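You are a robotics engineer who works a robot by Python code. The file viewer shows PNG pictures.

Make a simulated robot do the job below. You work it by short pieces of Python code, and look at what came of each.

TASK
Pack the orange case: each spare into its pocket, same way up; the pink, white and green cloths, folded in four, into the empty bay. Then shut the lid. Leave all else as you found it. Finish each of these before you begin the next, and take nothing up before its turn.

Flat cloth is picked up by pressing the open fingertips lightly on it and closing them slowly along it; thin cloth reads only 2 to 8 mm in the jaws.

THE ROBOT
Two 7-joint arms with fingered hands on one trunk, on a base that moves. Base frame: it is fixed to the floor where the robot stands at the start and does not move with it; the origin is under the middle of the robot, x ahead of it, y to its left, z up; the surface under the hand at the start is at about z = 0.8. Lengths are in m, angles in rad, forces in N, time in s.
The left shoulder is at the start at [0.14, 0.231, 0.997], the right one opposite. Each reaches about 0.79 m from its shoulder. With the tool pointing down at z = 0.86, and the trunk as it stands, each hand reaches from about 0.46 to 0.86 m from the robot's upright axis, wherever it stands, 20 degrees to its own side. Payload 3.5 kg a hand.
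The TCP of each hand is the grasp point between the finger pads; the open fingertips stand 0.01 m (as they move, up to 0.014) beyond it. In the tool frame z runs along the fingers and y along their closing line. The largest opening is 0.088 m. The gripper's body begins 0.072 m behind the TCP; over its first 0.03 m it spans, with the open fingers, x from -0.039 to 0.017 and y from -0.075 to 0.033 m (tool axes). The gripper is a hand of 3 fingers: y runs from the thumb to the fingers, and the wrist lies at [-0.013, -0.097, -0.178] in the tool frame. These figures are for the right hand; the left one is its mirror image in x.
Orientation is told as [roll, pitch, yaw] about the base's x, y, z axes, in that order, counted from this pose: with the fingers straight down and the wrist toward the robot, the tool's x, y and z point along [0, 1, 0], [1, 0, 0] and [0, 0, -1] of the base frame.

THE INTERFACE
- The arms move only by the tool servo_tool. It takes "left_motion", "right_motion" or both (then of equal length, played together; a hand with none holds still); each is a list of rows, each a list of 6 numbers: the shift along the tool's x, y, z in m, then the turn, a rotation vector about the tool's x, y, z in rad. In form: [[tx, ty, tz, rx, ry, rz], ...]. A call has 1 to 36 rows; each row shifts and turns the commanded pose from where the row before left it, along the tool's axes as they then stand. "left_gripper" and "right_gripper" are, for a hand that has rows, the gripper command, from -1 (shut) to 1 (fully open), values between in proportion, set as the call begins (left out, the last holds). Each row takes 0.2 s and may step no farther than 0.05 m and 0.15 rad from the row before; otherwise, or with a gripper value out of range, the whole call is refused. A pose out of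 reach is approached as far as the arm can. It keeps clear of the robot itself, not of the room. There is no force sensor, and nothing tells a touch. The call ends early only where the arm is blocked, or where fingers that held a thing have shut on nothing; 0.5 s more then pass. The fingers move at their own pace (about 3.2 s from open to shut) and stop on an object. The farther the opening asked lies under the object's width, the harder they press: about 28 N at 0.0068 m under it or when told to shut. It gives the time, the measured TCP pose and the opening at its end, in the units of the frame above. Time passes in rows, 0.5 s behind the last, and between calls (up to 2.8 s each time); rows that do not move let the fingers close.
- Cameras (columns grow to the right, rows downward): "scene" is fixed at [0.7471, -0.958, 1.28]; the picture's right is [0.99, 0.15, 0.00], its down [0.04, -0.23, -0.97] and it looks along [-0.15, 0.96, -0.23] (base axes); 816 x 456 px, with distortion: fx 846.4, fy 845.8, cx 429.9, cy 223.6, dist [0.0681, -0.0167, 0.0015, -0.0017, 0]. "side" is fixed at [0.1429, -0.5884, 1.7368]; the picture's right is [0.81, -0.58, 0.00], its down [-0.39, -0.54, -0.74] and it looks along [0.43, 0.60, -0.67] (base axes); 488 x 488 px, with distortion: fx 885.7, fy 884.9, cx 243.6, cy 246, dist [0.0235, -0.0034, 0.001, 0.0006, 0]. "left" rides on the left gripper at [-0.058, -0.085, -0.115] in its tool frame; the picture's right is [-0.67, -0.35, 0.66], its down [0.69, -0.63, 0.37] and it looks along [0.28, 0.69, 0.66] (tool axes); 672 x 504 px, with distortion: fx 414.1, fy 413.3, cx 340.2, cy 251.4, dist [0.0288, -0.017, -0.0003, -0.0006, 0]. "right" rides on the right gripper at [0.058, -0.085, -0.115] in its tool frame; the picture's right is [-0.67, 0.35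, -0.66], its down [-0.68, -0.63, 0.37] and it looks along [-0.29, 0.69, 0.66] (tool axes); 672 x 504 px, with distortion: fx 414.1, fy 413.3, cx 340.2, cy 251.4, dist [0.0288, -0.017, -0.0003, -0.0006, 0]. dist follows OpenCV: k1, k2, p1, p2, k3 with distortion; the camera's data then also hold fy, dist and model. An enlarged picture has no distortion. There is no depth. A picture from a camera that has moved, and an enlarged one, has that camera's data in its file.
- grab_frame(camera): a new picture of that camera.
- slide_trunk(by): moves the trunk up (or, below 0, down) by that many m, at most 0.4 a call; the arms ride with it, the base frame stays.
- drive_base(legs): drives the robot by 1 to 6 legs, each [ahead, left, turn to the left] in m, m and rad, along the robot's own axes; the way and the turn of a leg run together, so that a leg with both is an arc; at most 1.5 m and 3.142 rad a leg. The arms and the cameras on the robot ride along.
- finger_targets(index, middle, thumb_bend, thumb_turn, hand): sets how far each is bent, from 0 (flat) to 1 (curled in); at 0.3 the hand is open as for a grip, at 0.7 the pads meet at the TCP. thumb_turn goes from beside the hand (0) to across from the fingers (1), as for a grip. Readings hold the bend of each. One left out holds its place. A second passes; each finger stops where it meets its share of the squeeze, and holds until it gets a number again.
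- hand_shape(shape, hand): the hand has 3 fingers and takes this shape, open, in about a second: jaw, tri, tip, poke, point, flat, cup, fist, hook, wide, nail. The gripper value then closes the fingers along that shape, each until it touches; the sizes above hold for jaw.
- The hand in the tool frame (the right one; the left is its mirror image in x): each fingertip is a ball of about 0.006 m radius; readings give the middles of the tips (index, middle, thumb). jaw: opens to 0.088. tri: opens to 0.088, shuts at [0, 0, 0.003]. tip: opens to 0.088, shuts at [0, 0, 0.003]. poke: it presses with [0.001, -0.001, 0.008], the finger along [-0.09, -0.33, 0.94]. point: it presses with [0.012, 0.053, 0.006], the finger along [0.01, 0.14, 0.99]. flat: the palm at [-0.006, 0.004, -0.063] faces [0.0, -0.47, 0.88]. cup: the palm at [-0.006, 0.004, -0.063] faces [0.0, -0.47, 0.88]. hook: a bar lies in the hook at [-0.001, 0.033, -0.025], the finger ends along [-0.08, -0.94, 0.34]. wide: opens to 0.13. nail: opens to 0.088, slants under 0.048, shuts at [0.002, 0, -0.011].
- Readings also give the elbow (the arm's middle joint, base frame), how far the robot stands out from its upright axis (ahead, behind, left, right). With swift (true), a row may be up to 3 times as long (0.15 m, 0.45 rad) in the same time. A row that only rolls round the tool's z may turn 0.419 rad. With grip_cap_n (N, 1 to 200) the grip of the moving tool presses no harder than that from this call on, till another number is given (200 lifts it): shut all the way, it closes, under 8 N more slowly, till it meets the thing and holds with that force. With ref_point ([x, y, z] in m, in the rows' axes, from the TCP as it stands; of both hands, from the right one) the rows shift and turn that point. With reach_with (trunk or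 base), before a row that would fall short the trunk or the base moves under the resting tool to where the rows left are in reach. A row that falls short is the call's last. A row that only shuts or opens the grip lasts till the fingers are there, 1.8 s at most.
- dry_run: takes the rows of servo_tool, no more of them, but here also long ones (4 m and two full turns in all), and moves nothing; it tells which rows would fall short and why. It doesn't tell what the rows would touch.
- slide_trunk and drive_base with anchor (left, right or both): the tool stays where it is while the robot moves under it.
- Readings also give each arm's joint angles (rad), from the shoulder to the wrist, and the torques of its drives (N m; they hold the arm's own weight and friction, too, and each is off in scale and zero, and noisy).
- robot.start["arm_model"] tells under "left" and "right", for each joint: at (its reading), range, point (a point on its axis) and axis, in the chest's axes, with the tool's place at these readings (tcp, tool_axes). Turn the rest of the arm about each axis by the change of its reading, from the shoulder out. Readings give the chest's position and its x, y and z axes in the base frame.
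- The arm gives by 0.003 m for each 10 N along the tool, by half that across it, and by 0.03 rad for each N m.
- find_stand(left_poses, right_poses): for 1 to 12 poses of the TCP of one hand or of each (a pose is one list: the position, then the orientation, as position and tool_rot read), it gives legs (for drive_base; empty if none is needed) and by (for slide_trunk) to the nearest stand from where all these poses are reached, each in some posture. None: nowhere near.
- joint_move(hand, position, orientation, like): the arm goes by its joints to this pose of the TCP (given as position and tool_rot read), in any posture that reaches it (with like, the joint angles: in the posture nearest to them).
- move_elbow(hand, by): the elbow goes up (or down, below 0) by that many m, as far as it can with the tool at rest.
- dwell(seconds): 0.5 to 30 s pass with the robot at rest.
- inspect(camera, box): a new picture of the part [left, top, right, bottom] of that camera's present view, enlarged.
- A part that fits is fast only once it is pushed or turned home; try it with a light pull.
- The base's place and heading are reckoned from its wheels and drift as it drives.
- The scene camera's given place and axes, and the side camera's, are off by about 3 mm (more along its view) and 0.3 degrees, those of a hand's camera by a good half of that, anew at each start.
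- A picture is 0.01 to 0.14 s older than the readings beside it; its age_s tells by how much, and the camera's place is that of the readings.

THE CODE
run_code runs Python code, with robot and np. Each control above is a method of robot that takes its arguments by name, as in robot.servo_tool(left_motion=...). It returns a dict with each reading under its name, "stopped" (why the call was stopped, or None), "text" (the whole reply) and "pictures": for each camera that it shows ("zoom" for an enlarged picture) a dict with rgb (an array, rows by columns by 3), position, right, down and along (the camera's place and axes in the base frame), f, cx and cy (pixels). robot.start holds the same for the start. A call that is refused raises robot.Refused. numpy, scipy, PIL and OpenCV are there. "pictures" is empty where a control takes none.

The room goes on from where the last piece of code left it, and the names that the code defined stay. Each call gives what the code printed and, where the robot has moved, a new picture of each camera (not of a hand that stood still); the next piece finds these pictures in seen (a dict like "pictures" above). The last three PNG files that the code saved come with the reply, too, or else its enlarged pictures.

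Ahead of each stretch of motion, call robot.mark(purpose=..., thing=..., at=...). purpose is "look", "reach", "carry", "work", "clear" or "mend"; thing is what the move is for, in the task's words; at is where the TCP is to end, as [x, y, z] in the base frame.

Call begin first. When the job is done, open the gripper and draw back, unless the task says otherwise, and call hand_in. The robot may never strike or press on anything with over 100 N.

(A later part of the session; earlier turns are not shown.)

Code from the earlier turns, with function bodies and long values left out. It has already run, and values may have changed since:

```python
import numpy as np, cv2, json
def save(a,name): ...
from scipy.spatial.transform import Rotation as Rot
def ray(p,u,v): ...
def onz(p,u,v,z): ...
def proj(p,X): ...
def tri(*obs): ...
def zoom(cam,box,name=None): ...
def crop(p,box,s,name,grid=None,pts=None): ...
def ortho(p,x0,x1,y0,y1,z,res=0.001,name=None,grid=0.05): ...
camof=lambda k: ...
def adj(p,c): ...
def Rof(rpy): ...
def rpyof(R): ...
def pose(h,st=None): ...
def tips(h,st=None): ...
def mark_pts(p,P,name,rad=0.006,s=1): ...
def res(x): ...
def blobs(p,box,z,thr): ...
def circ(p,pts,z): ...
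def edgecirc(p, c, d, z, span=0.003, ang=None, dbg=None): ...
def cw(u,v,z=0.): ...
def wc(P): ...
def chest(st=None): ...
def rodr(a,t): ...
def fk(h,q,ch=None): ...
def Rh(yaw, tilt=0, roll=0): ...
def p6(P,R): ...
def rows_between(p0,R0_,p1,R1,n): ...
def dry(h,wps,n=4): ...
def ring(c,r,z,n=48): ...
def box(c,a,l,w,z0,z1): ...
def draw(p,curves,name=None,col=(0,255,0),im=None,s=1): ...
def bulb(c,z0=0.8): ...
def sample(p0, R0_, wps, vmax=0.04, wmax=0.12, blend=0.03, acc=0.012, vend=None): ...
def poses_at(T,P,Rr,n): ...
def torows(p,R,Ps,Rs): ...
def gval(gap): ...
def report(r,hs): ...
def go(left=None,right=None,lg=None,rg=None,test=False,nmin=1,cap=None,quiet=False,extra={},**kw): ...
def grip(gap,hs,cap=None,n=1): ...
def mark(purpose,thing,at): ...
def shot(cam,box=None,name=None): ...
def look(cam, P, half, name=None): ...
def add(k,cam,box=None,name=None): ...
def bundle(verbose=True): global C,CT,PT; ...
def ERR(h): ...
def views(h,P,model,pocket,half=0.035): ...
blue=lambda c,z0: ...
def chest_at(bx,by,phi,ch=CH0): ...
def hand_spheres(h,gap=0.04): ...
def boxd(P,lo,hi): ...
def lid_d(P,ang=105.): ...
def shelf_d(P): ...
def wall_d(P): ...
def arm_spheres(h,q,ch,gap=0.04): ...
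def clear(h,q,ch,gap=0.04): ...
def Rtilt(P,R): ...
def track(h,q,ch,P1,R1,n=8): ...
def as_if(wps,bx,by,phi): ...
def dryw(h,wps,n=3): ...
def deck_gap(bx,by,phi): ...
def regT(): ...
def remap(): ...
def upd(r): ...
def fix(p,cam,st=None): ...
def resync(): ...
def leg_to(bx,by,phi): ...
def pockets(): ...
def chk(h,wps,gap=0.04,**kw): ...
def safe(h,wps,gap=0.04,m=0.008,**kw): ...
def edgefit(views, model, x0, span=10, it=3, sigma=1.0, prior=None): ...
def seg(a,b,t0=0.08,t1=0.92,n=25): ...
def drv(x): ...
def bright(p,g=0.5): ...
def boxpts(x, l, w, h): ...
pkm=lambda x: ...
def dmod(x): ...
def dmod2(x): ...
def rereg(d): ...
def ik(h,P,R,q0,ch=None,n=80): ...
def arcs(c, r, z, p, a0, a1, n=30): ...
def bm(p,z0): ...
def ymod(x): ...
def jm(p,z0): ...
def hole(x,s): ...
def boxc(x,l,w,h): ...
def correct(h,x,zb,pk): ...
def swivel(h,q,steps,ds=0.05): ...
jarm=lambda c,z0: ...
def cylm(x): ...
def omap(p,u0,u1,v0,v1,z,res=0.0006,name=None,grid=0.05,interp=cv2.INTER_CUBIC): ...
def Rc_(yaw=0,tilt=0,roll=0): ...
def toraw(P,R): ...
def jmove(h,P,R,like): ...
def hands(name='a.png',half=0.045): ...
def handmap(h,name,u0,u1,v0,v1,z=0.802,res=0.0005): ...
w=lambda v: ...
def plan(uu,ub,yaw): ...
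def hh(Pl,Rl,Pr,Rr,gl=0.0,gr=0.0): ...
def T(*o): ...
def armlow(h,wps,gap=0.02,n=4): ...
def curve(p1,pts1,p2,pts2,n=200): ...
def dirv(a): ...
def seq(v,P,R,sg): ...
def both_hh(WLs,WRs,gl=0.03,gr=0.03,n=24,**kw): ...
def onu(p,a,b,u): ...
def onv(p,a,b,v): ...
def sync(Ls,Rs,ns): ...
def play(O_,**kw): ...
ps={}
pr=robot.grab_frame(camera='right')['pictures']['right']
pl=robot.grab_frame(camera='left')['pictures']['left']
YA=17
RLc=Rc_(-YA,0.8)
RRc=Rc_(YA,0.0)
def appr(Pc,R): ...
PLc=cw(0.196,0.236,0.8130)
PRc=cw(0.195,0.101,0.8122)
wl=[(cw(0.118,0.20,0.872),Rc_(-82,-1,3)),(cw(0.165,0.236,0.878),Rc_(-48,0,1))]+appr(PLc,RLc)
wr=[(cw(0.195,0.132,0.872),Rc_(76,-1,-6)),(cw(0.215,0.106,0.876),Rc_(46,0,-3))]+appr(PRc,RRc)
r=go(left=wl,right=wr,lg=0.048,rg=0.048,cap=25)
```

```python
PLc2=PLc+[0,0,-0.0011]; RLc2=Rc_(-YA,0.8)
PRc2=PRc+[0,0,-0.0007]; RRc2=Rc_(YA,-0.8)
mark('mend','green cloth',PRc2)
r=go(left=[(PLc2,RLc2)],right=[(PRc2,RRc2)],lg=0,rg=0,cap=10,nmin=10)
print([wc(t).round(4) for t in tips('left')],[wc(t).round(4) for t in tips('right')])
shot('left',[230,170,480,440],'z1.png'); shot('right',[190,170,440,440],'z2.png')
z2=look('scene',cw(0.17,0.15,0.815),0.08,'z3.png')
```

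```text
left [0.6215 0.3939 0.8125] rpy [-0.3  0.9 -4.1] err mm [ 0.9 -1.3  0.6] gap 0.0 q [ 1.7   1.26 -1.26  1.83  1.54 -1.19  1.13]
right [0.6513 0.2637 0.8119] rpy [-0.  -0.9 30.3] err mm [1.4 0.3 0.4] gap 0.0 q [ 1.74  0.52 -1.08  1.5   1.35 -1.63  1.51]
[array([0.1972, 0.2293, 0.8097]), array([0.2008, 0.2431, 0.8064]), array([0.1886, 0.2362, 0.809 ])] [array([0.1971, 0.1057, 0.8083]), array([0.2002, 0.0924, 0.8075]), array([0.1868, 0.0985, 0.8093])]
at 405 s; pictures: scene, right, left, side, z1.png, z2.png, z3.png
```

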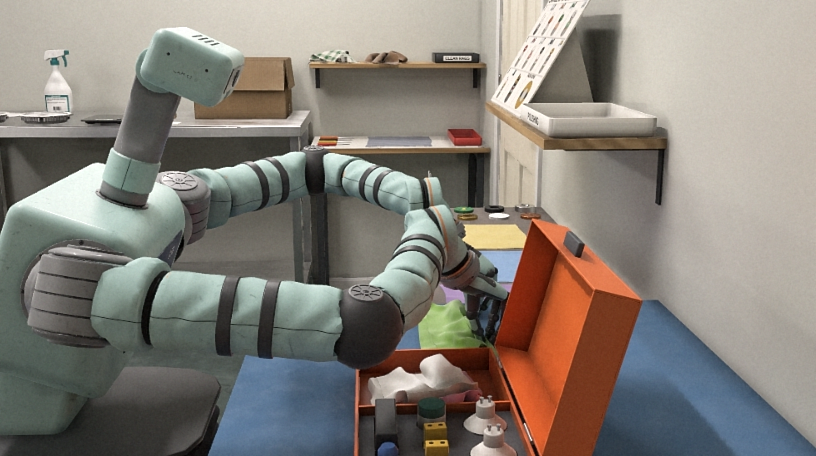

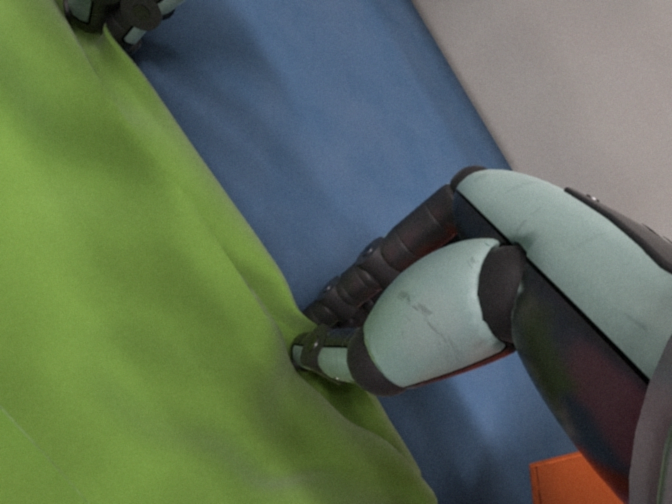

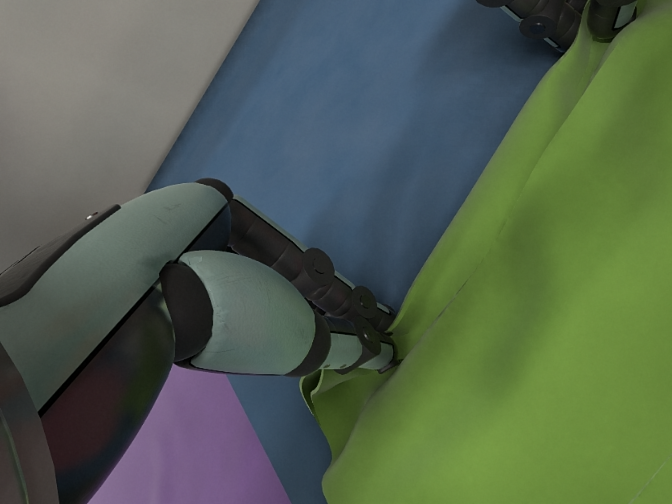

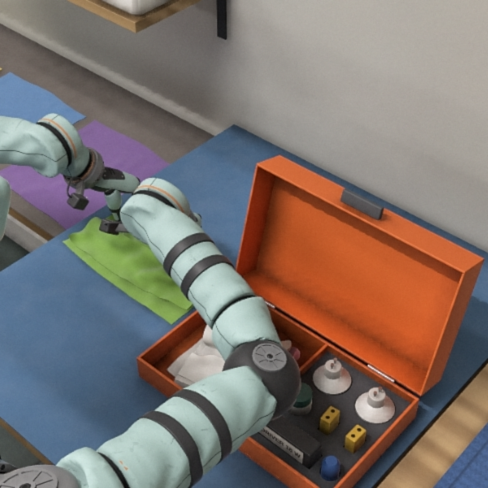

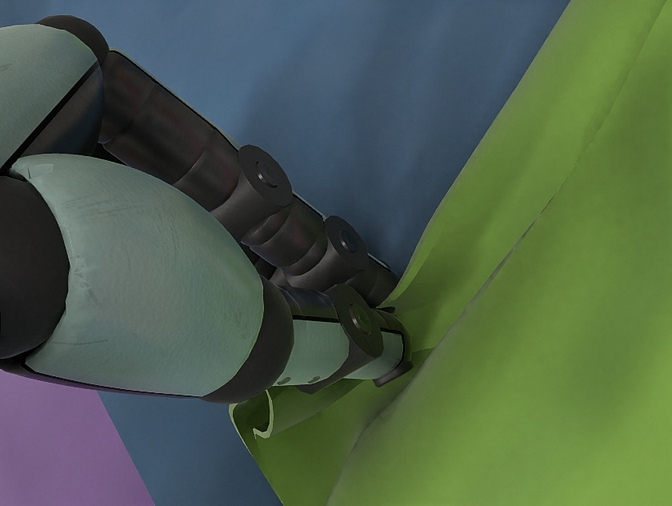

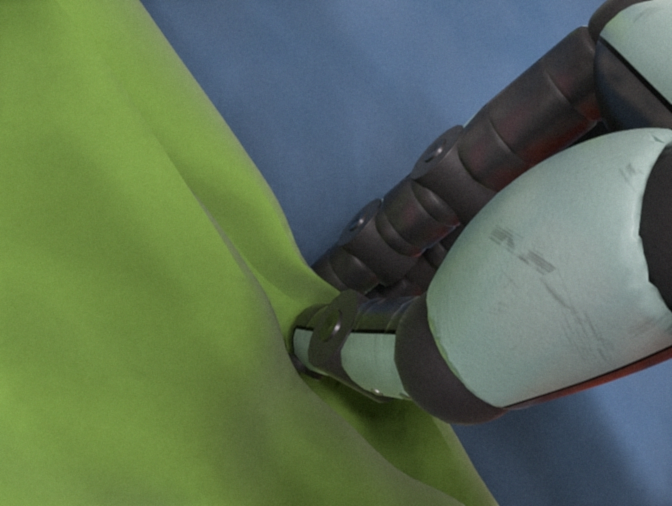

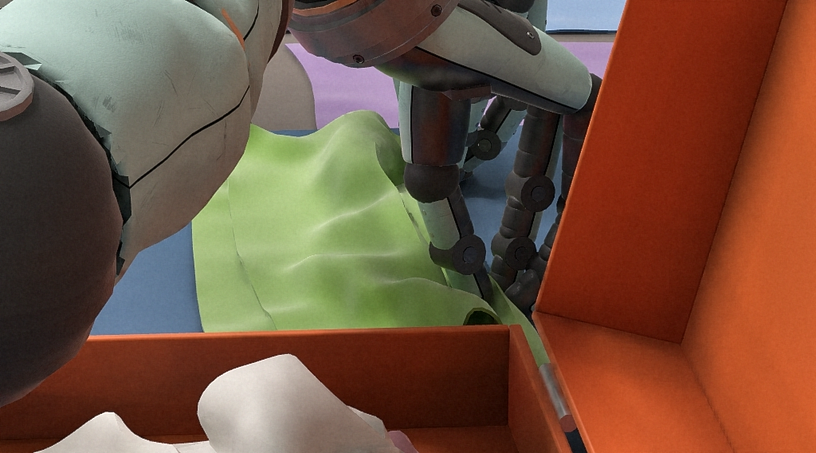

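```python
PL1=cw(0.203,0.237,0.868); PR1=cw(0.202,0.100,0.868)
mark('mend','green cloth',PR1)
r=go(left=[(PLc2+[0,0,0.012],RLc2,0.007),(PL1,RLc2,0.014)],right=[(PRc2+[0,0,0.012],RRc2,0.007),(PR1,RRc2,0.014)],cap=7)
z2=look('scene',cw(0.17,0.15,0.84),0.09,'z3.png')
z3=look('side',cw(0.15,0.16,0.83),0.16,'z2.png')
```

```text
left [0.6279 0.3967 0.8679] rpy [-0.4  0.9 -4.1] err mm [ 0.8 -1.  -0.1] gap 0.0 q [ 1.81  1.27 -1.23  1.78  1.7  -1.3   1.09]
right [0.6577 0.265  0.8676] rpy [ 0.  -0.9 30.2] err mm [ 0.7  1.  -0.4] gap 0.0 q [ 1.84  0.53 -1.03  1.45  1.47 -1.71  1.48]
at 407 s; pictures: scene, right, left, side, z3.png, z2.png
```

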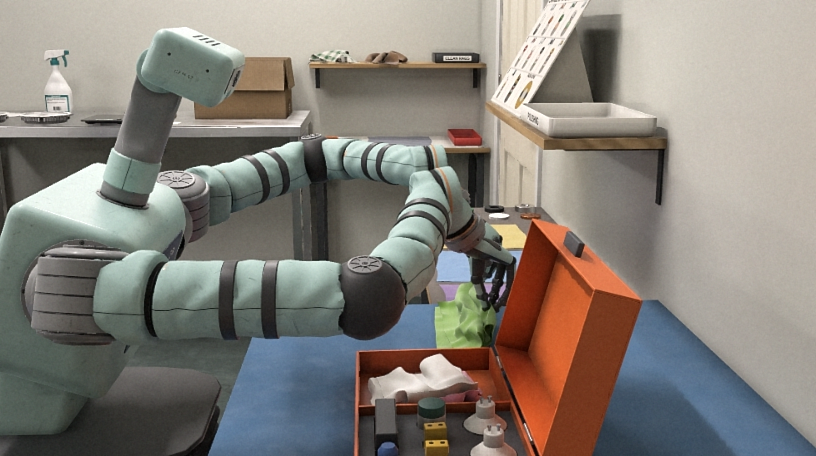

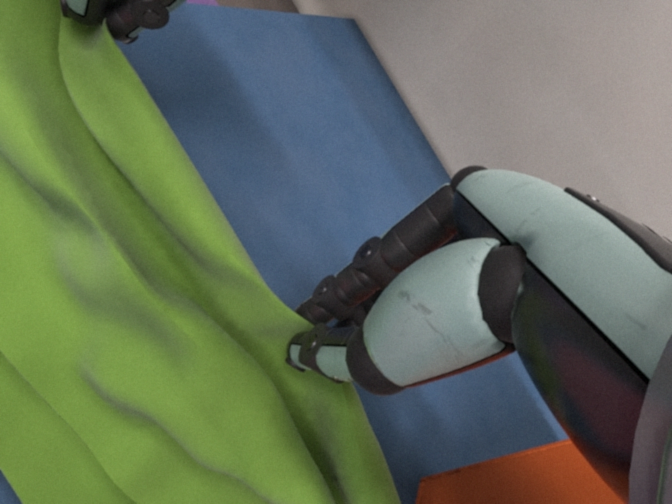

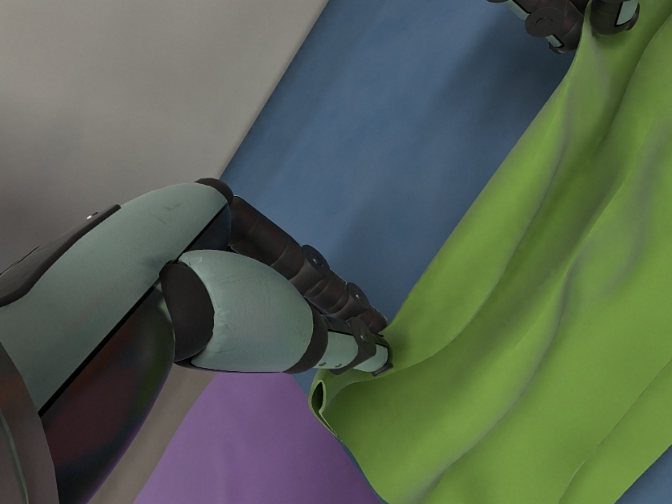

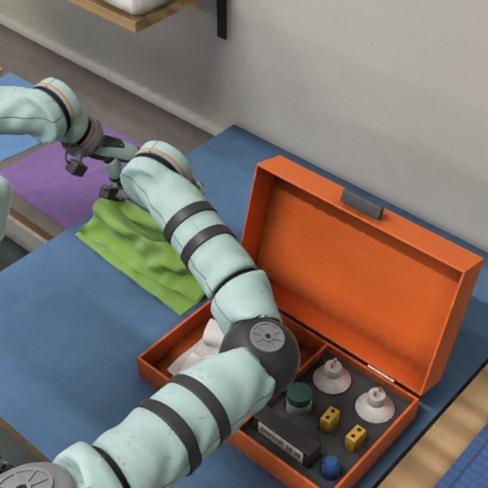

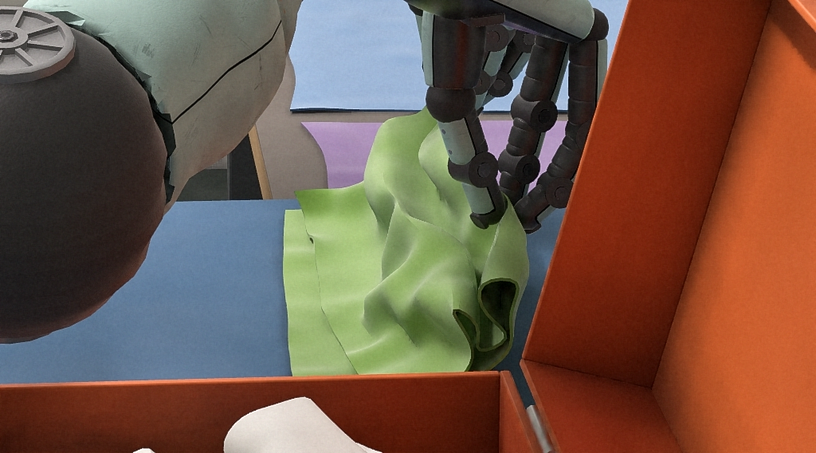

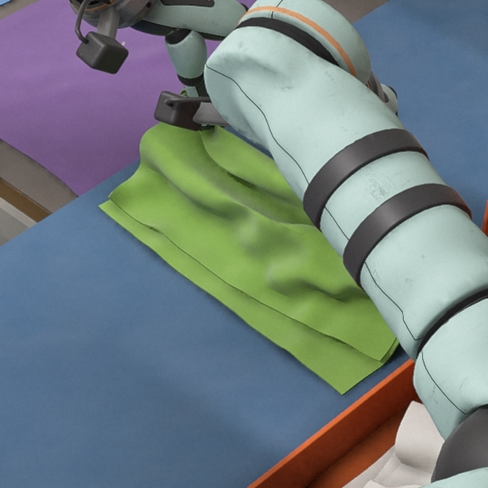

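```python
PL2=cw(0.200,0.238,0.965); PR2=cw(0.199,0.100,0.965)
print(chk('right',[(PR2,RRc2)],gap=0.0)); print(chk('left',[(PL2,RLc2)],gap=0.0))
mark('mend','green cloth',PR2)
r=go(left=[(PL2,RLc2,0.022)],right=[(PR2,RRc2,0.022)])
z2=look('scene',cw(0.18,0.15,0.89),0.11,'z3.png')
z3=look('side',cw(0.18,0.16,0.87),0.17,'z2.png')
```

```text
right lid (np.float64(0.068), 'sphere', 13, 'row', 0) shelf 0.215 lowest arm 0.943 ikerr 0.000 [ 2.04  0.57 -1.02  1.36  1.7  -1.81  1.47]
(np.float64(0.068), np.float64(0.2149011970592746))
left lid (np.float64(0.208), 'sphere', 3, 'row', 0) shelf 0.109 lowest arm 0.942 ikerr 0.000 [ 1.96  1.27 -1.14  1.68  1.94 -1.54  1.07]
(np.float64(0.208), np.float64(0.10913962950515438))
left [0.6247 0.3969 0.9643] rpy [-0.4  0.9 -4.1] err mm [ 0.7 -1.1 -0.7] gap 0.0 q [ 1.99  1.27 -1.18  1.68  1.94 -1.51  1.06]
right [0.6552 0.2644 0.9641] rpy [ 0.  -0.9 30.2] err mm [ 1.1  1.1 -0.9] gap 0.0 q [ 2.02  0.54 -0.97  1.35  1.67 -1.85  1.47]
at 409 s; pictures: scene, right, left, side, z3.png, z2.png
```

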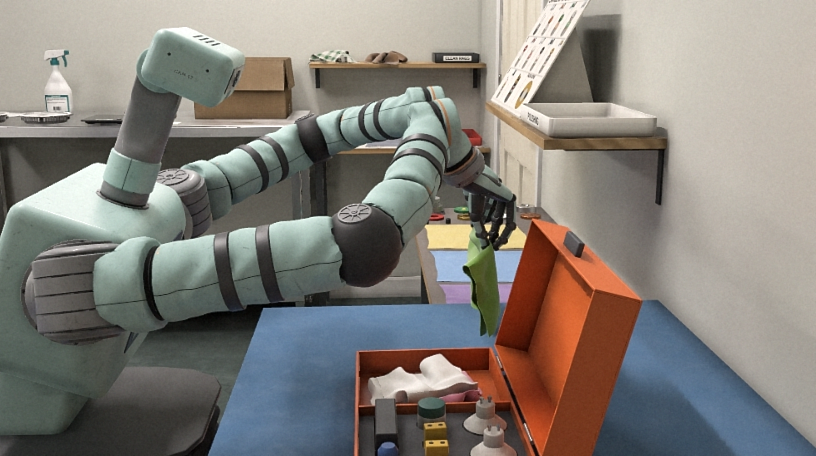

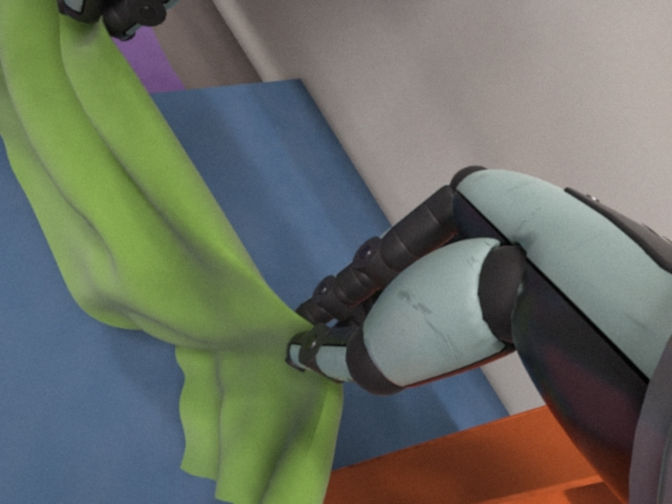

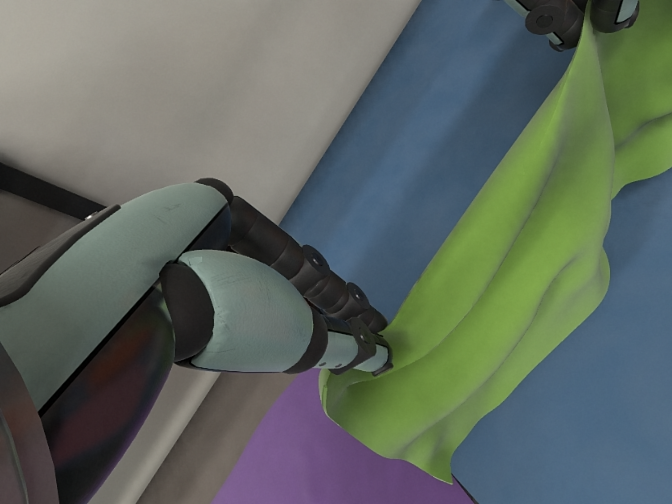

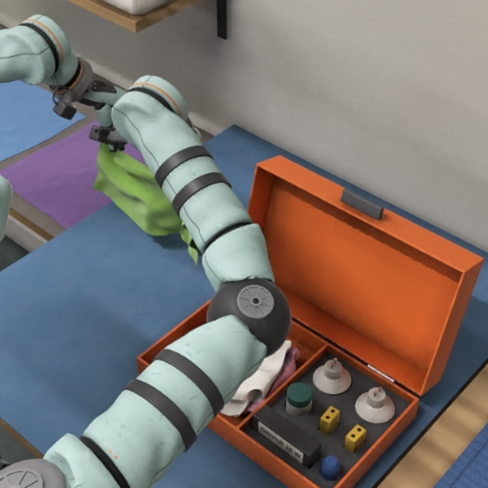

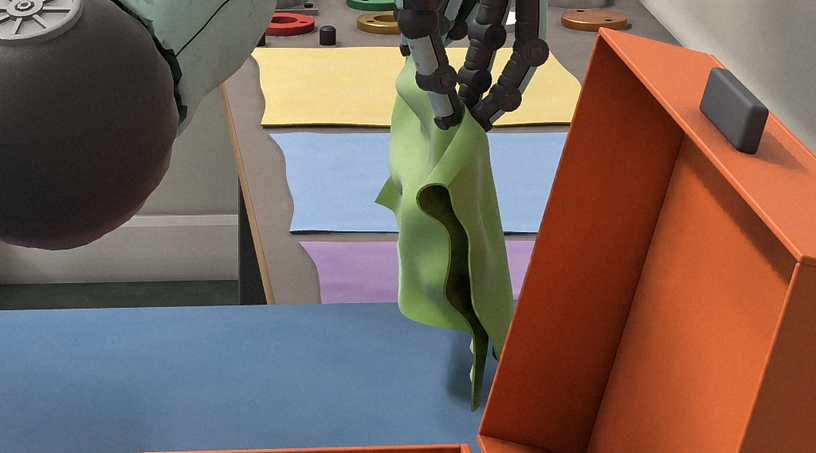

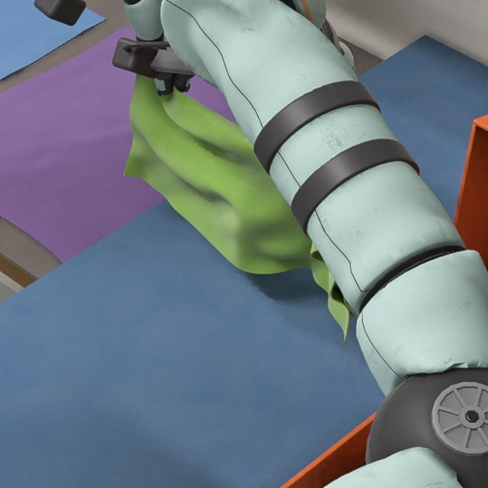

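```python
print(T((z2,476,410),(z3,346,341)))
print(T((z2,376,203),(z3,125,174)))
print(T((z2,400,312),(z3,240,268)))
print(onv(z2,497,360,0.05), onv(z2,420,190,0.04), onv(z2,465,105,0.10))
```

```text
(array([0.1995, 0.0806, 0.8193]), array([0.0047, 0.0047]))
(array([0.1808, 0.2877, 0.8633]), array([0.0019, 0.0019]))
(array([0.1789, 0.1669, 0.843 ]), array([0.0017, 0.0017]))
[0.2073 0.05   0.858 ] [0.1699 0.04   0.9416] [0.1983 0.1    0.9642]
at 409 s; pictures: none, as the robot has not moved
```

```python
pl=shot('left',[290,340,490,504],'z1.png')
pr=shot('right',[140,290,400,504],'z2.png')
ps_=look('side',cw(0.185,0.26,0.90),0.08,'z3.png')
```

```text
at 410 s; pictures: z1.png, z2.png, z3.png
```

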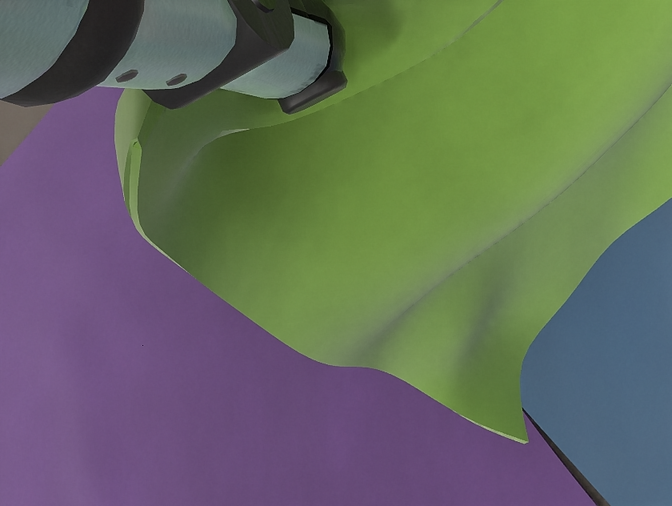

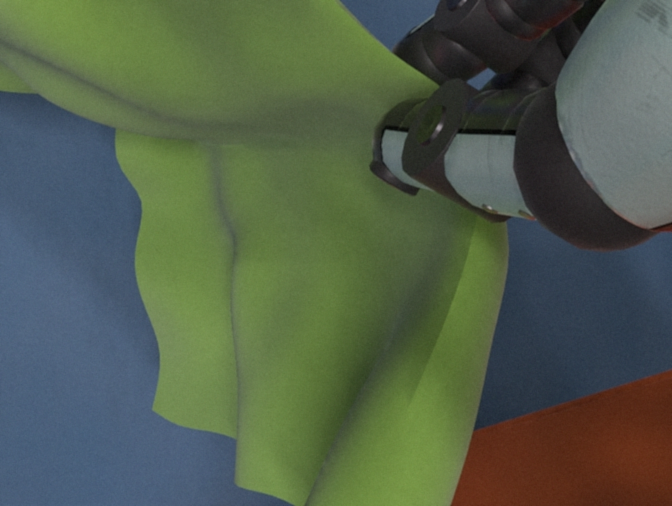

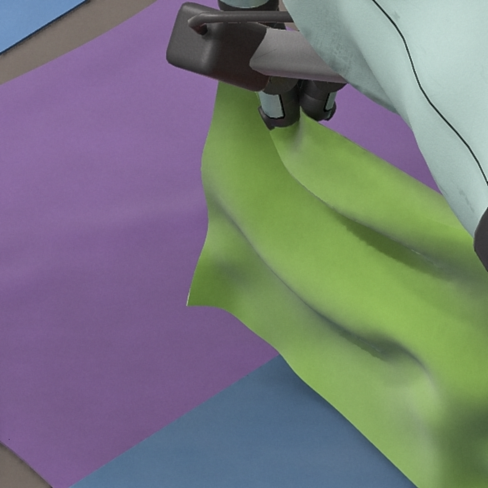

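```python
print(T((pl,527,441),(ps_,188,305)))
print(T((pl,330,364),(ps_,203,175)))
pts=[(137,140),(134,200),(145,238),(190,272),(260,322),(330,364),(375,368),(450,410),(527,441)]
for vv in (0.283,0.288):
    C=np.array([onv(pl,x,y,vv) for x,y in pts]); print(C.round(4), np.linalg.norm(np.diff(C,axis=0),axis=1).sum())
# right corner, two views
print(T((pr,153,410),(z2,476,410)), T((pr,153,410),(z3,346,341)))
print(T((pr,116,135),(z3,316,288)))
```

```text
(array([0.1794, 0.2857, 0.8652]), array([0.0015, 0.0015]))
(array([0.1876, 0.2795, 0.9181]), array([0.001, 0.001]))
[[0.242  0.283  0.9129]
 [0.2246 0.283  0.9272]
 [0.2157 0.283  0.9317]
 [0.2093 0.283  0.9269]
 [0.2003 0.283  0.919 ]
 [0.1929 0.283  0.9094]
 [0.1926 0.283  0.8979]
 [0.1848 0.283  0.8862]
 [0.1789 0.283  0.8705]] 0.10692918503333132
[[0.2509 0.288  0.9019]
 [0.2323 0.288  0.9172]
 [0.2228 0.288  0.9219]
 [0.2161 0.288  0.9168]
 [0.2064 0.288  0.9084]
 [0.1986 0.288  0.8982]
 [0.1982 0.288  0.8859]
 [0.19   0.288  0.8735]
 [0.1836 0.288  0.8567]] 0.1139259950267266
(array([0.1934, 0.0599, 0.8284]), array([0.0066, 0.0066])) (array([0.1819, 0.0638, 0.8375]), array([0.0014, 0.0014]))
(array([0.2105, 0.1196, 0.8348]), array([0.0023, 0.0023]))
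at 410 s; pictures: none, as the robot has not moved
```

```python
def laypath(uend):
    prof=[(0.195,0.953,-2,17,.012),(0.165,0.932,-6,16,.02),(0.125,0.907,-12,14,.02),(0.085,0.878,-18,13,.02),(0.045,0.846,-24,12,.018),(uend+0.012,0.824,-27,12,.012),(uend,0.8195,-28,12,.008)]
    WL=[(cw(u+0.001,0.239,z),Rc_(-y,t),s) for u,z,t,y,s in prof]
    WR=[(cw(u,0.099,z),Rc_(y,t),s) for u,z,t,y,s in prof]
    return WL,WR
WL,WR=laypath(0.01)
print(both_hh(WL,WR,0.0,0.0))
print(chk('right',WR,gap=0.0)); print(chk('left',WL,gap=0.0))
armlow('right',WR); armlow('left',WL)
r=go(left=WL,right=WR,test=True); print(r['text'])
```

```text
[0.03, 0.032, 0.033, 0.033, 0.033, 0.033, 0.032, 0.031, 0.03, 0.031, 0.031, 0.03, 0.03, 0.03, 0.03, 0.03, 0.029, 0.029, 0.03, 0.03, 0.03, 0.031, 0.031, 0.031]
right lid (np.float64(0.077), 'sphere', 12, 'row', 0) shelf 0.220 lowest arm 0.859 ikerr 0.000 [ 1.85  0.49 -1.49  2.35  1.37 -2.55  2.92]
(np.float64(0.077), np.float64(0.2200023479467706))
left lid (np.float64(0.211), 'sphere', 3, 'row', 0) shelf 0.115 lowest arm 0.724 ikerr 0.070 [ 0.41  1.16 -0.04  2.49  1.05 -1.21  1.1 ]
(np.float64(0.211), np.float64(0.11465803565569128))
[0.195 0.099 0.953] arm low [0.209 0.108 0.951] 0.943 | over spares (33, array([-0.003, -0.2  ,  1.043]), np.float64(0.996))
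[0.165 0.099 0.932] arm low [0.179 0.108 0.931] 0.923 | over spares (33, array([-0.005, -0.222,  1.043]), np.float64(0.996))
[0.125 0.099 0.907] arm low [0.14  0.108 0.907] 0.899 | over spares (33, array([-0.007, -0.233,  1.045]), np.float64(0.998))
[0.085 0.099 0.878] arm low [0.1   0.108 0.88 ] 0.872 | over spares (33, array([-0.005, -0.229,  1.038]), np.float64(0.991))
[0.045 0.099 0.846] arm low [0.062 0.093 0.85 ] 0.842 | over spares (22, array([-0.033, -0.133,  1.001]), np.float64(0.961))
[0.022 0.099 0.824] arm low [0.039 0.093 0.829] 0.821 | over spares (33, array([ 0.001, -0.194,  0.975]), np.float64(0.928))
[0.01  0.099 0.82 ] arm low [0.027 0.093 0.824] 0.816 | over spares (33, array([-0.   , -0.189,  0.953]), np.float64(0.906))
[0.196 0.239 0.953] arm low [0.21  0.23  0.951] 0.943 | over spares None
[0.166 0.239 0.932] arm low [0.18  0.23  0.931] 0.923 | over spares None
[0.126 0.239 0.907] arm low [0.141 0.23  0.907] 0.899 | over spares None
[0.086 0.239 0.878] arm low [0.104 0.245 0.88 ] 0.872 | over spares None
[0.046 0.239 0.846] arm low [0.094 0.247 0.847] 0.839 | over spares None
[0.023 0.239 0.824] arm low [0.088 0.252 0.819] 0.811 | over spares None
[0.011 0.239 0.82 ] arm low [0.076 0.26  0.806] 0.798 | over spares None
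16 rows: left hand would fall short: row 10, 11, 12, 13, 14, 15, 16 (row 10: joint 4 at its end (1 is at the shoulder); short by 0.015 m and 0.035 rad; the last pose is in reach with the trunk moved by 0.05 m; with reach_with the robot looks for a place from which the rows are in reach)
left fingertips at the last pose, as now bent (base frame): [[0.446, 0.347, 0.817], [0.446, 0.363, 0.815], [0.439, 0.353, 0.812]]
right fingertips at the last pose, as now bent (base frame): [[0.474, 0.222, 0.816], [0.48, 0.208, 0.815], [0.466, 0.214, 0.811]]
left hand would fall short: row 10, 11, 12, 13, 14, 15, 16 (row 10: joint 4 at its end (1 is at the shoulder); short by 0.015 m and 0.035 rad; the last pose is in reach with the trunk moved by 0.05 m; with reach_with the robot looks for a place from which the rows are in reach)
left fingertips at the last pose, as now bent (base frame): [[0.446, 0.347, 0.817], [0.446, 0.363, 0.815], [0.439, 0.353, 0.812]]
right fingertips at the last pose, as now bent (base frame): [[0.474, 0.222, 0.816], [0.48, 0.208, 0.815], [0.466, 0.214, 0.811]]
at 410 s; pictures: scene, side
```

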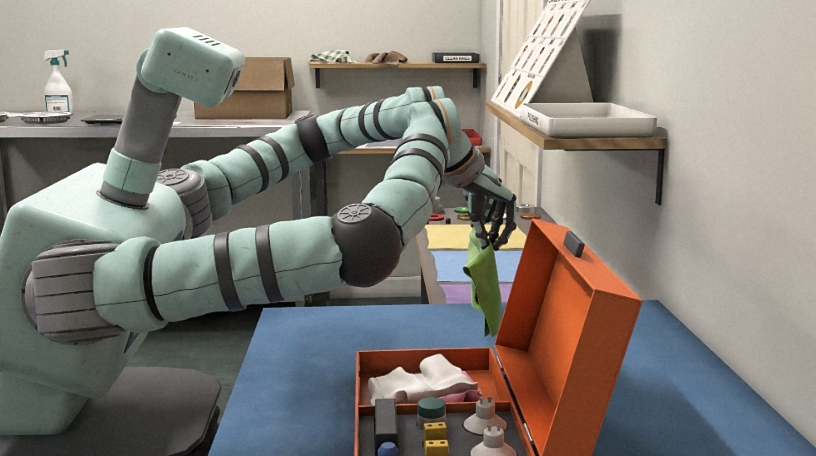

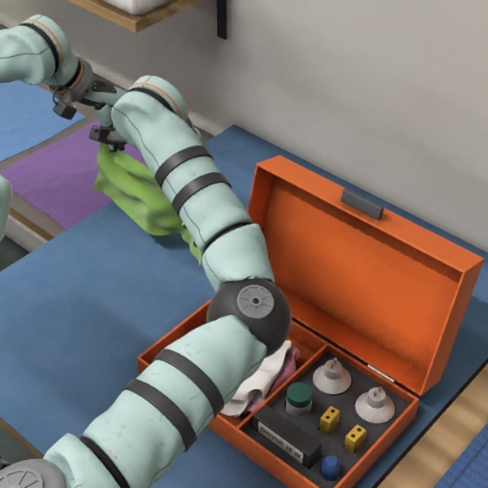

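```python
def laypath(u0,uend,tend):
    prof=[(u0-0.02,0.955,0,17,.018),(u0,0.948,-1,17,.012),(u0-0.025,0.935,-4,16,.02),(u0-0.07,0.908,0.45*tend,15,.02),(u0-0.11,0.880,0.65*tend,14,.02),(uend+0.04,0.850,0.85*tend,13,.018),(uend+0.012,0.824,tend,13,.012),(uend,0.8185,tend,13,.008)]
    WL=[(cw(u+0.001,0.239,z),Rc_(-y,t),s) for u,z,t,y,s in prof]
    WR=[(cw(u,0.099,z),Rc_(y,t),s) for u,z,t,y,s in prof]
    return WL,WR
for (u0,ue,te) in [(0.27,0.085,-20),(0.275,0.095,-20)]:
    WL,WR=laypath(u0,ue,te)
    print(min(both_hh(WL,WR,0.0,0.0)))
    print(chk('right',WR,gap=0.0)); print(chk('left',WL,gap=0.0))
    r=go(left=WL,right=WR,test=True)
armlow('right',WR[-3:]); armlow('left',WL[-3:])
```

```text
0.028
right lid (np.float64(0.05), 'sphere', 14, 'row', 4) shelf 0.200 lowest arm 0.872 ikerr 0.000 [ 1.68  0.59 -1.23  2.13  1.12 -2.07  2.25]
(np.float64(0.05), np.float64(0.20049275718571571))
left lid (np.float64(0.203), 'sphere', 18, 'row', 4) shelf 0.071 lowest arm 0.872 ikerr 0.000 [ 1.    1.4  -0.65  2.49  0.95 -1.41  1.64]
(np.float64(0.203), np.float64(0.07113903917847031))
20 rows: every row is in reach
0.028
right lid (np.float64(0.049), 'sphere', 14, 'row', 5) shelf 0.200 lowest arm 0.872 ikerr 0.000 [ 1.67  0.59 -1.21  2.1   1.1  -2.04  2.2 ]
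(np.float64(0.049), np.float64(0.19985860768311534))
left lid (np.float64(0.201), 'sphere', 18, 'row', 4) shelf 0.068 lowest arm 0.872 ikerr 0.000 [ 1.24  1.49 -0.93  2.47  0.89 -1.3   1.73]
(np.float64(0.201), np.float64(0.06831026813492261))
20 rows: every row is in reach
[0.135 0.099 0.85 ] arm low [0.15  0.108 0.852] 0.844 | over spares (33, array([-0.003, -0.234,  0.979]), np.float64(0.932))
[0.107 0.099 0.824] arm low [0.122 0.107 0.827] 0.819 | over spares (33, array([-0.005, -0.233,  0.945]), np.float64(0.898))
[0.095 0.099 0.818] arm low [0.11  0.107 0.821] 0.813 | over spares (33, array([-0.009, -0.231,  0.923]), np.float64(0.876))
[0.136 0.239 0.85 ] arm low [0.151 0.23  0.852] 0.844 | over spares None
[0.108 0.239 0.824] arm low [0.123 0.231 0.827] 0.819 | over spares None
[0.096 0.239 0.818] arm low [0.111 0.231 0.821] 0.813 | over spares None
at 410 s; pictures: scene, side
```

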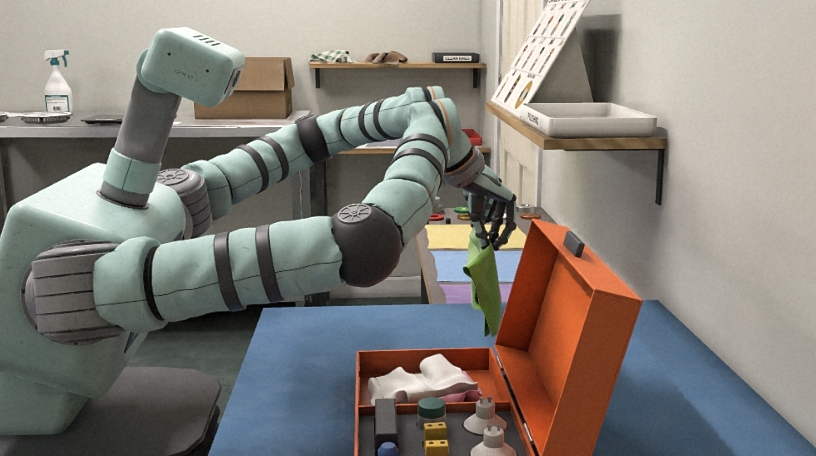

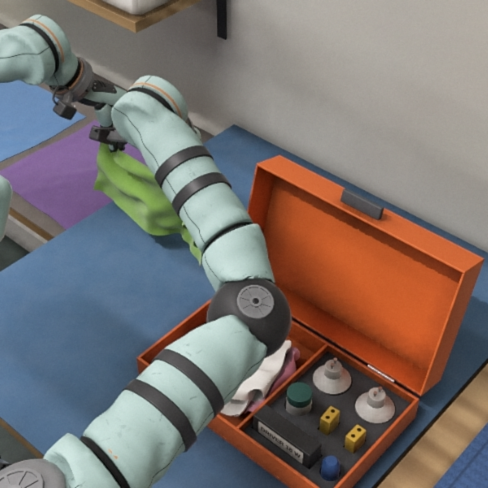

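```python
WL,WR=laypath(0.27,0.088,-15)
armlow('right',WR[-3:])
print(min(both_hh(WL,WR,0.0,0.0)))
mark('mend','green cloth',WR[4][0])
r=go(left=WL[:5],right=WR[:5])
print('elbow',wc(np.array(r['right elbow'])) if 'right elbow' in r else [k for k in r if 'elbow' in k])
z2=look('scene',cw(0.19,0.15,0.84),0.11,'z3.png')
z3=look('side',cw(0.19,0.16,0.83),0.17,'z2.png')
```

```text
[0.128 0.099 0.85 ] arm low [0.143 0.108 0.851] 0.843 | over spares (33, array([-0.002, -0.232,  0.99 ]), np.float64(0.943))
[0.1   0.099 0.824] arm low [0.115 0.108 0.825] 0.817 | over spares (33, array([-0.002, -0.231,  0.972]), np.float64(0.925))
[0.088 0.099 0.818] arm low [0.103 0.108 0.82 ] 0.812 | over spares (33, array([-0.003, -0.229,  0.963]), np.float64(0.916))
0.027
left [0.5867 0.3889 0.8794] rpy [-0.1 -9.7 -0.8] err mm [ 0.9 -1.3 -0.6] gap 0.0 q [ 1.77  1.44 -1.2   2.11  1.42 -1.24  1.39]
right [0.6172 0.2541 0.879 ] rpy [ 0.  -9.7 27.2] err mm [ 0.9  0.5 -1. ] gap 0.0 q [ 1.83  0.61 -1.07  1.77  1.37 -1.82  1.81]
elbow ['left_elbow', 'right_elbow']
Traceback (most recent call last):
  File "code209", line 8, in <module>
    z2=look('scene',cw(0.19,0.15,0.84),0.11,'z3.png')
  File "code17", line 97, in look
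    p=shot(cam); u,v=proj(p,P)[0]; d=(np.array(P)-p['position'])@p['along']; w=half*p['f']/d; H,Wd=p['rgb'].shape[:2]
  File "code17", line 92, in shot
    p=fix(p,cam)
  File "code35", line 18, in fix
    if cam in('scene','side'): return adj(p,C[cam])
                                            ~^^^^^
IndexError: only integers, slices (`:`), ellipsis (`...`), numpy.newaxis (`None`) and integer or boolean arrays are valid indices
at 413 s; pictures: scene, right, left, side
```

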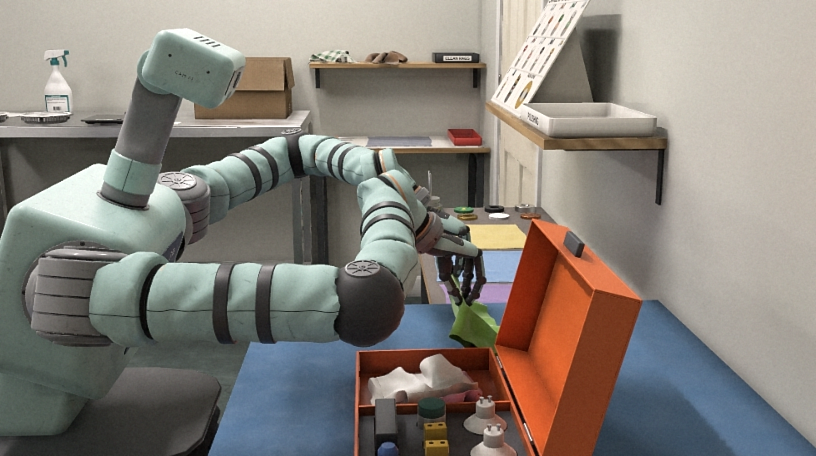

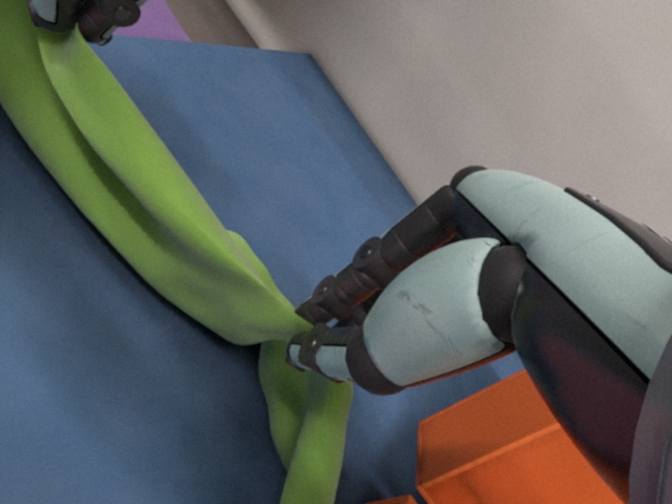

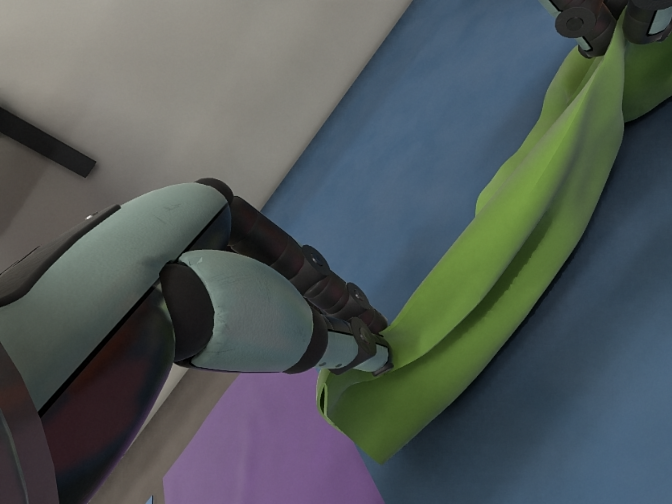

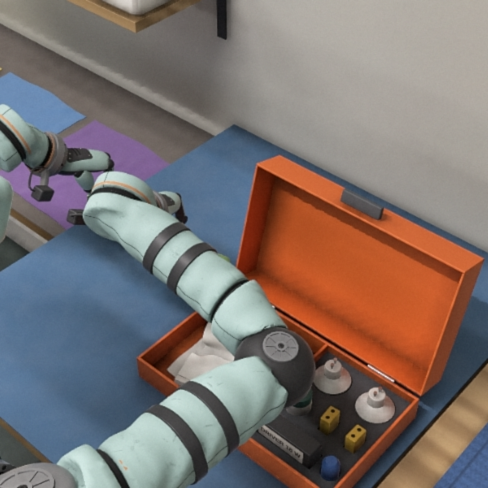

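```python
import dis
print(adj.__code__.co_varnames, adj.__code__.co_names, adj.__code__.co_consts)
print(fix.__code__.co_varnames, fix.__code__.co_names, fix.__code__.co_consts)
dis.dis(adj)
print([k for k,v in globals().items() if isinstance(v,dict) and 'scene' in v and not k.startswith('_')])
print(z2['position'],ps['scene']['position'],z2['along'],ps['scene']['along'])
print(z3['position'],ps['side']['position'],z3['along'],ps['side']['along'])
```

```text
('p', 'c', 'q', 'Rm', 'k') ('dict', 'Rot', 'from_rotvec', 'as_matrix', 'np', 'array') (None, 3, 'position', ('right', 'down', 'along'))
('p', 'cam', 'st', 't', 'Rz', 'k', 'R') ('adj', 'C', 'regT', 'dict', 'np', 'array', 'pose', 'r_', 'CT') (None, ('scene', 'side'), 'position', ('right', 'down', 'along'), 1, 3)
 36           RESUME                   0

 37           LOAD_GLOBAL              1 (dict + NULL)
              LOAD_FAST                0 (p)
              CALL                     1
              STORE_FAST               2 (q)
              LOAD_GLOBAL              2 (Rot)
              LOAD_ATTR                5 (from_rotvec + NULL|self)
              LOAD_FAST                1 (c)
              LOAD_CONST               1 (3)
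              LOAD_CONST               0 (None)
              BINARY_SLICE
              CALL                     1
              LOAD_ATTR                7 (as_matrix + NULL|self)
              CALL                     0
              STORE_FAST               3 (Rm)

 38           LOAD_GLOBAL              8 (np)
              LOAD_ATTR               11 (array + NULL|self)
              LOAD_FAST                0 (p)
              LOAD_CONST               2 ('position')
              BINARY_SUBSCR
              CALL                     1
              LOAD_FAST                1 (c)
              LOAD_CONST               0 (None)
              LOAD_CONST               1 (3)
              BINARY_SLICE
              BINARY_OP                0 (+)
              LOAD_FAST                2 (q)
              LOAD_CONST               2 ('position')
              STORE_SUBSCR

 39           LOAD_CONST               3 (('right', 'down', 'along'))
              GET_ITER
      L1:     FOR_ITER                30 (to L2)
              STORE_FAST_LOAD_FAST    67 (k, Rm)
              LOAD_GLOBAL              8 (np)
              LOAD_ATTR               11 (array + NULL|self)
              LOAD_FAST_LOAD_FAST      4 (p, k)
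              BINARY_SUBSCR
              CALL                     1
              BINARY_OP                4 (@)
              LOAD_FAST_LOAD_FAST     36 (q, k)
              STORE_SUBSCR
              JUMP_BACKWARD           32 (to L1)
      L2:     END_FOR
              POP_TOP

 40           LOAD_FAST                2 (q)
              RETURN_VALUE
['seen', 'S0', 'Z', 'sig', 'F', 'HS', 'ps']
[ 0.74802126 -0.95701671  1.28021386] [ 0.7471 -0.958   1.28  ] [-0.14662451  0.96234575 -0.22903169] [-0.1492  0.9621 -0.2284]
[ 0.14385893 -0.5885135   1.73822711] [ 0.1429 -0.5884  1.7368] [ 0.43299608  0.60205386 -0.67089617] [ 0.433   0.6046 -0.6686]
at 413 s; pictures: none, as the robot has not moved
```

```python
def rec(a,b):
    A=np.array([a[k] for k in('right','down','along')]).T; B=np.array([b[k] for k in('right','down','along')]).T
    M=A@np.linalg.inv(B)
    return np.r_[np.array(a['position'])-np.array(b['position']),Rot.from_matrix(M).as_rotvec()]
C={'scene':rec(z2,ps['scene']),'side':rec(z3,ps['side'])}
print(C)
print('elbow',wc(np.array(r['right_elbow'])))
z2=look('scene',cw(0.19,0.15,0.84),0.11,'z3.png')
z3=look('side',cw(0.19,0.16,0.83),0.17,'z2.png')
```

```text
{'scene': array([ 0.00092126,  0.00098329,  0.00021386, -0.00075345,  0.00063077,
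       -0.00282653]), 'side': array([ 0.00095893, -0.0001135 ,  0.00142711, -0.00304632,  0.00105829,
       -0.0011683 ])}
elbow [ 0.00099793 -0.22817253  0.985     ]
at 413 s; pictures: z3.png, z2.png
```

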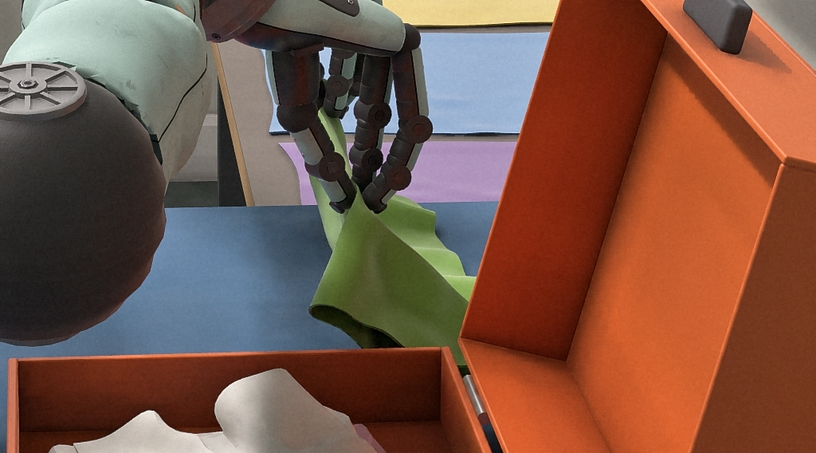

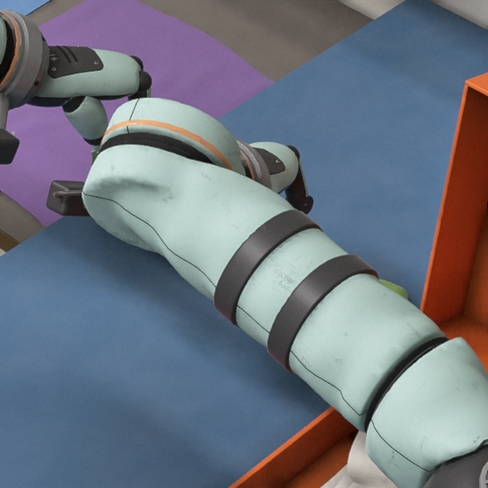

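```python
mark('mend','green cloth',WR[-1][0])
r=go(left=WL[5:],right=WR[5:])
print('elbow',wc(np.array(r['right_elbow'])))
z2=look('scene',cw(0.15,0.15,0.82),0.11,'z3.png')
handmap('left','m_left.png',0.04,0.26,0.0,0.31,z=0.806)
handmap('right','m_right.png',0.04,0.26,0.0,0.31,z=0.806)
```

```text
left [0.5165 0.373  0.8182] rpy [ -0.1 -14.9   0. ] err mm [ 0.9 -1.  -0.3] gap 0.0 q [ 1.54  1.53 -1.22  2.45  1.   -1.26  1.75]
right [0.5474 0.2375 0.8177] rpy [ -0.2 -15.   26.1] err mm [ 1.3  0.1 -0.8] gap 0.0 q [ 1.73  0.6  -1.22  2.08  1.22 -2.    2.19]
elbow [-0.00327489 -0.2333439   0.95      ]
at 415 s; pictures: scene, right, left, side, z3.png, m_left.png, m_right.png
```

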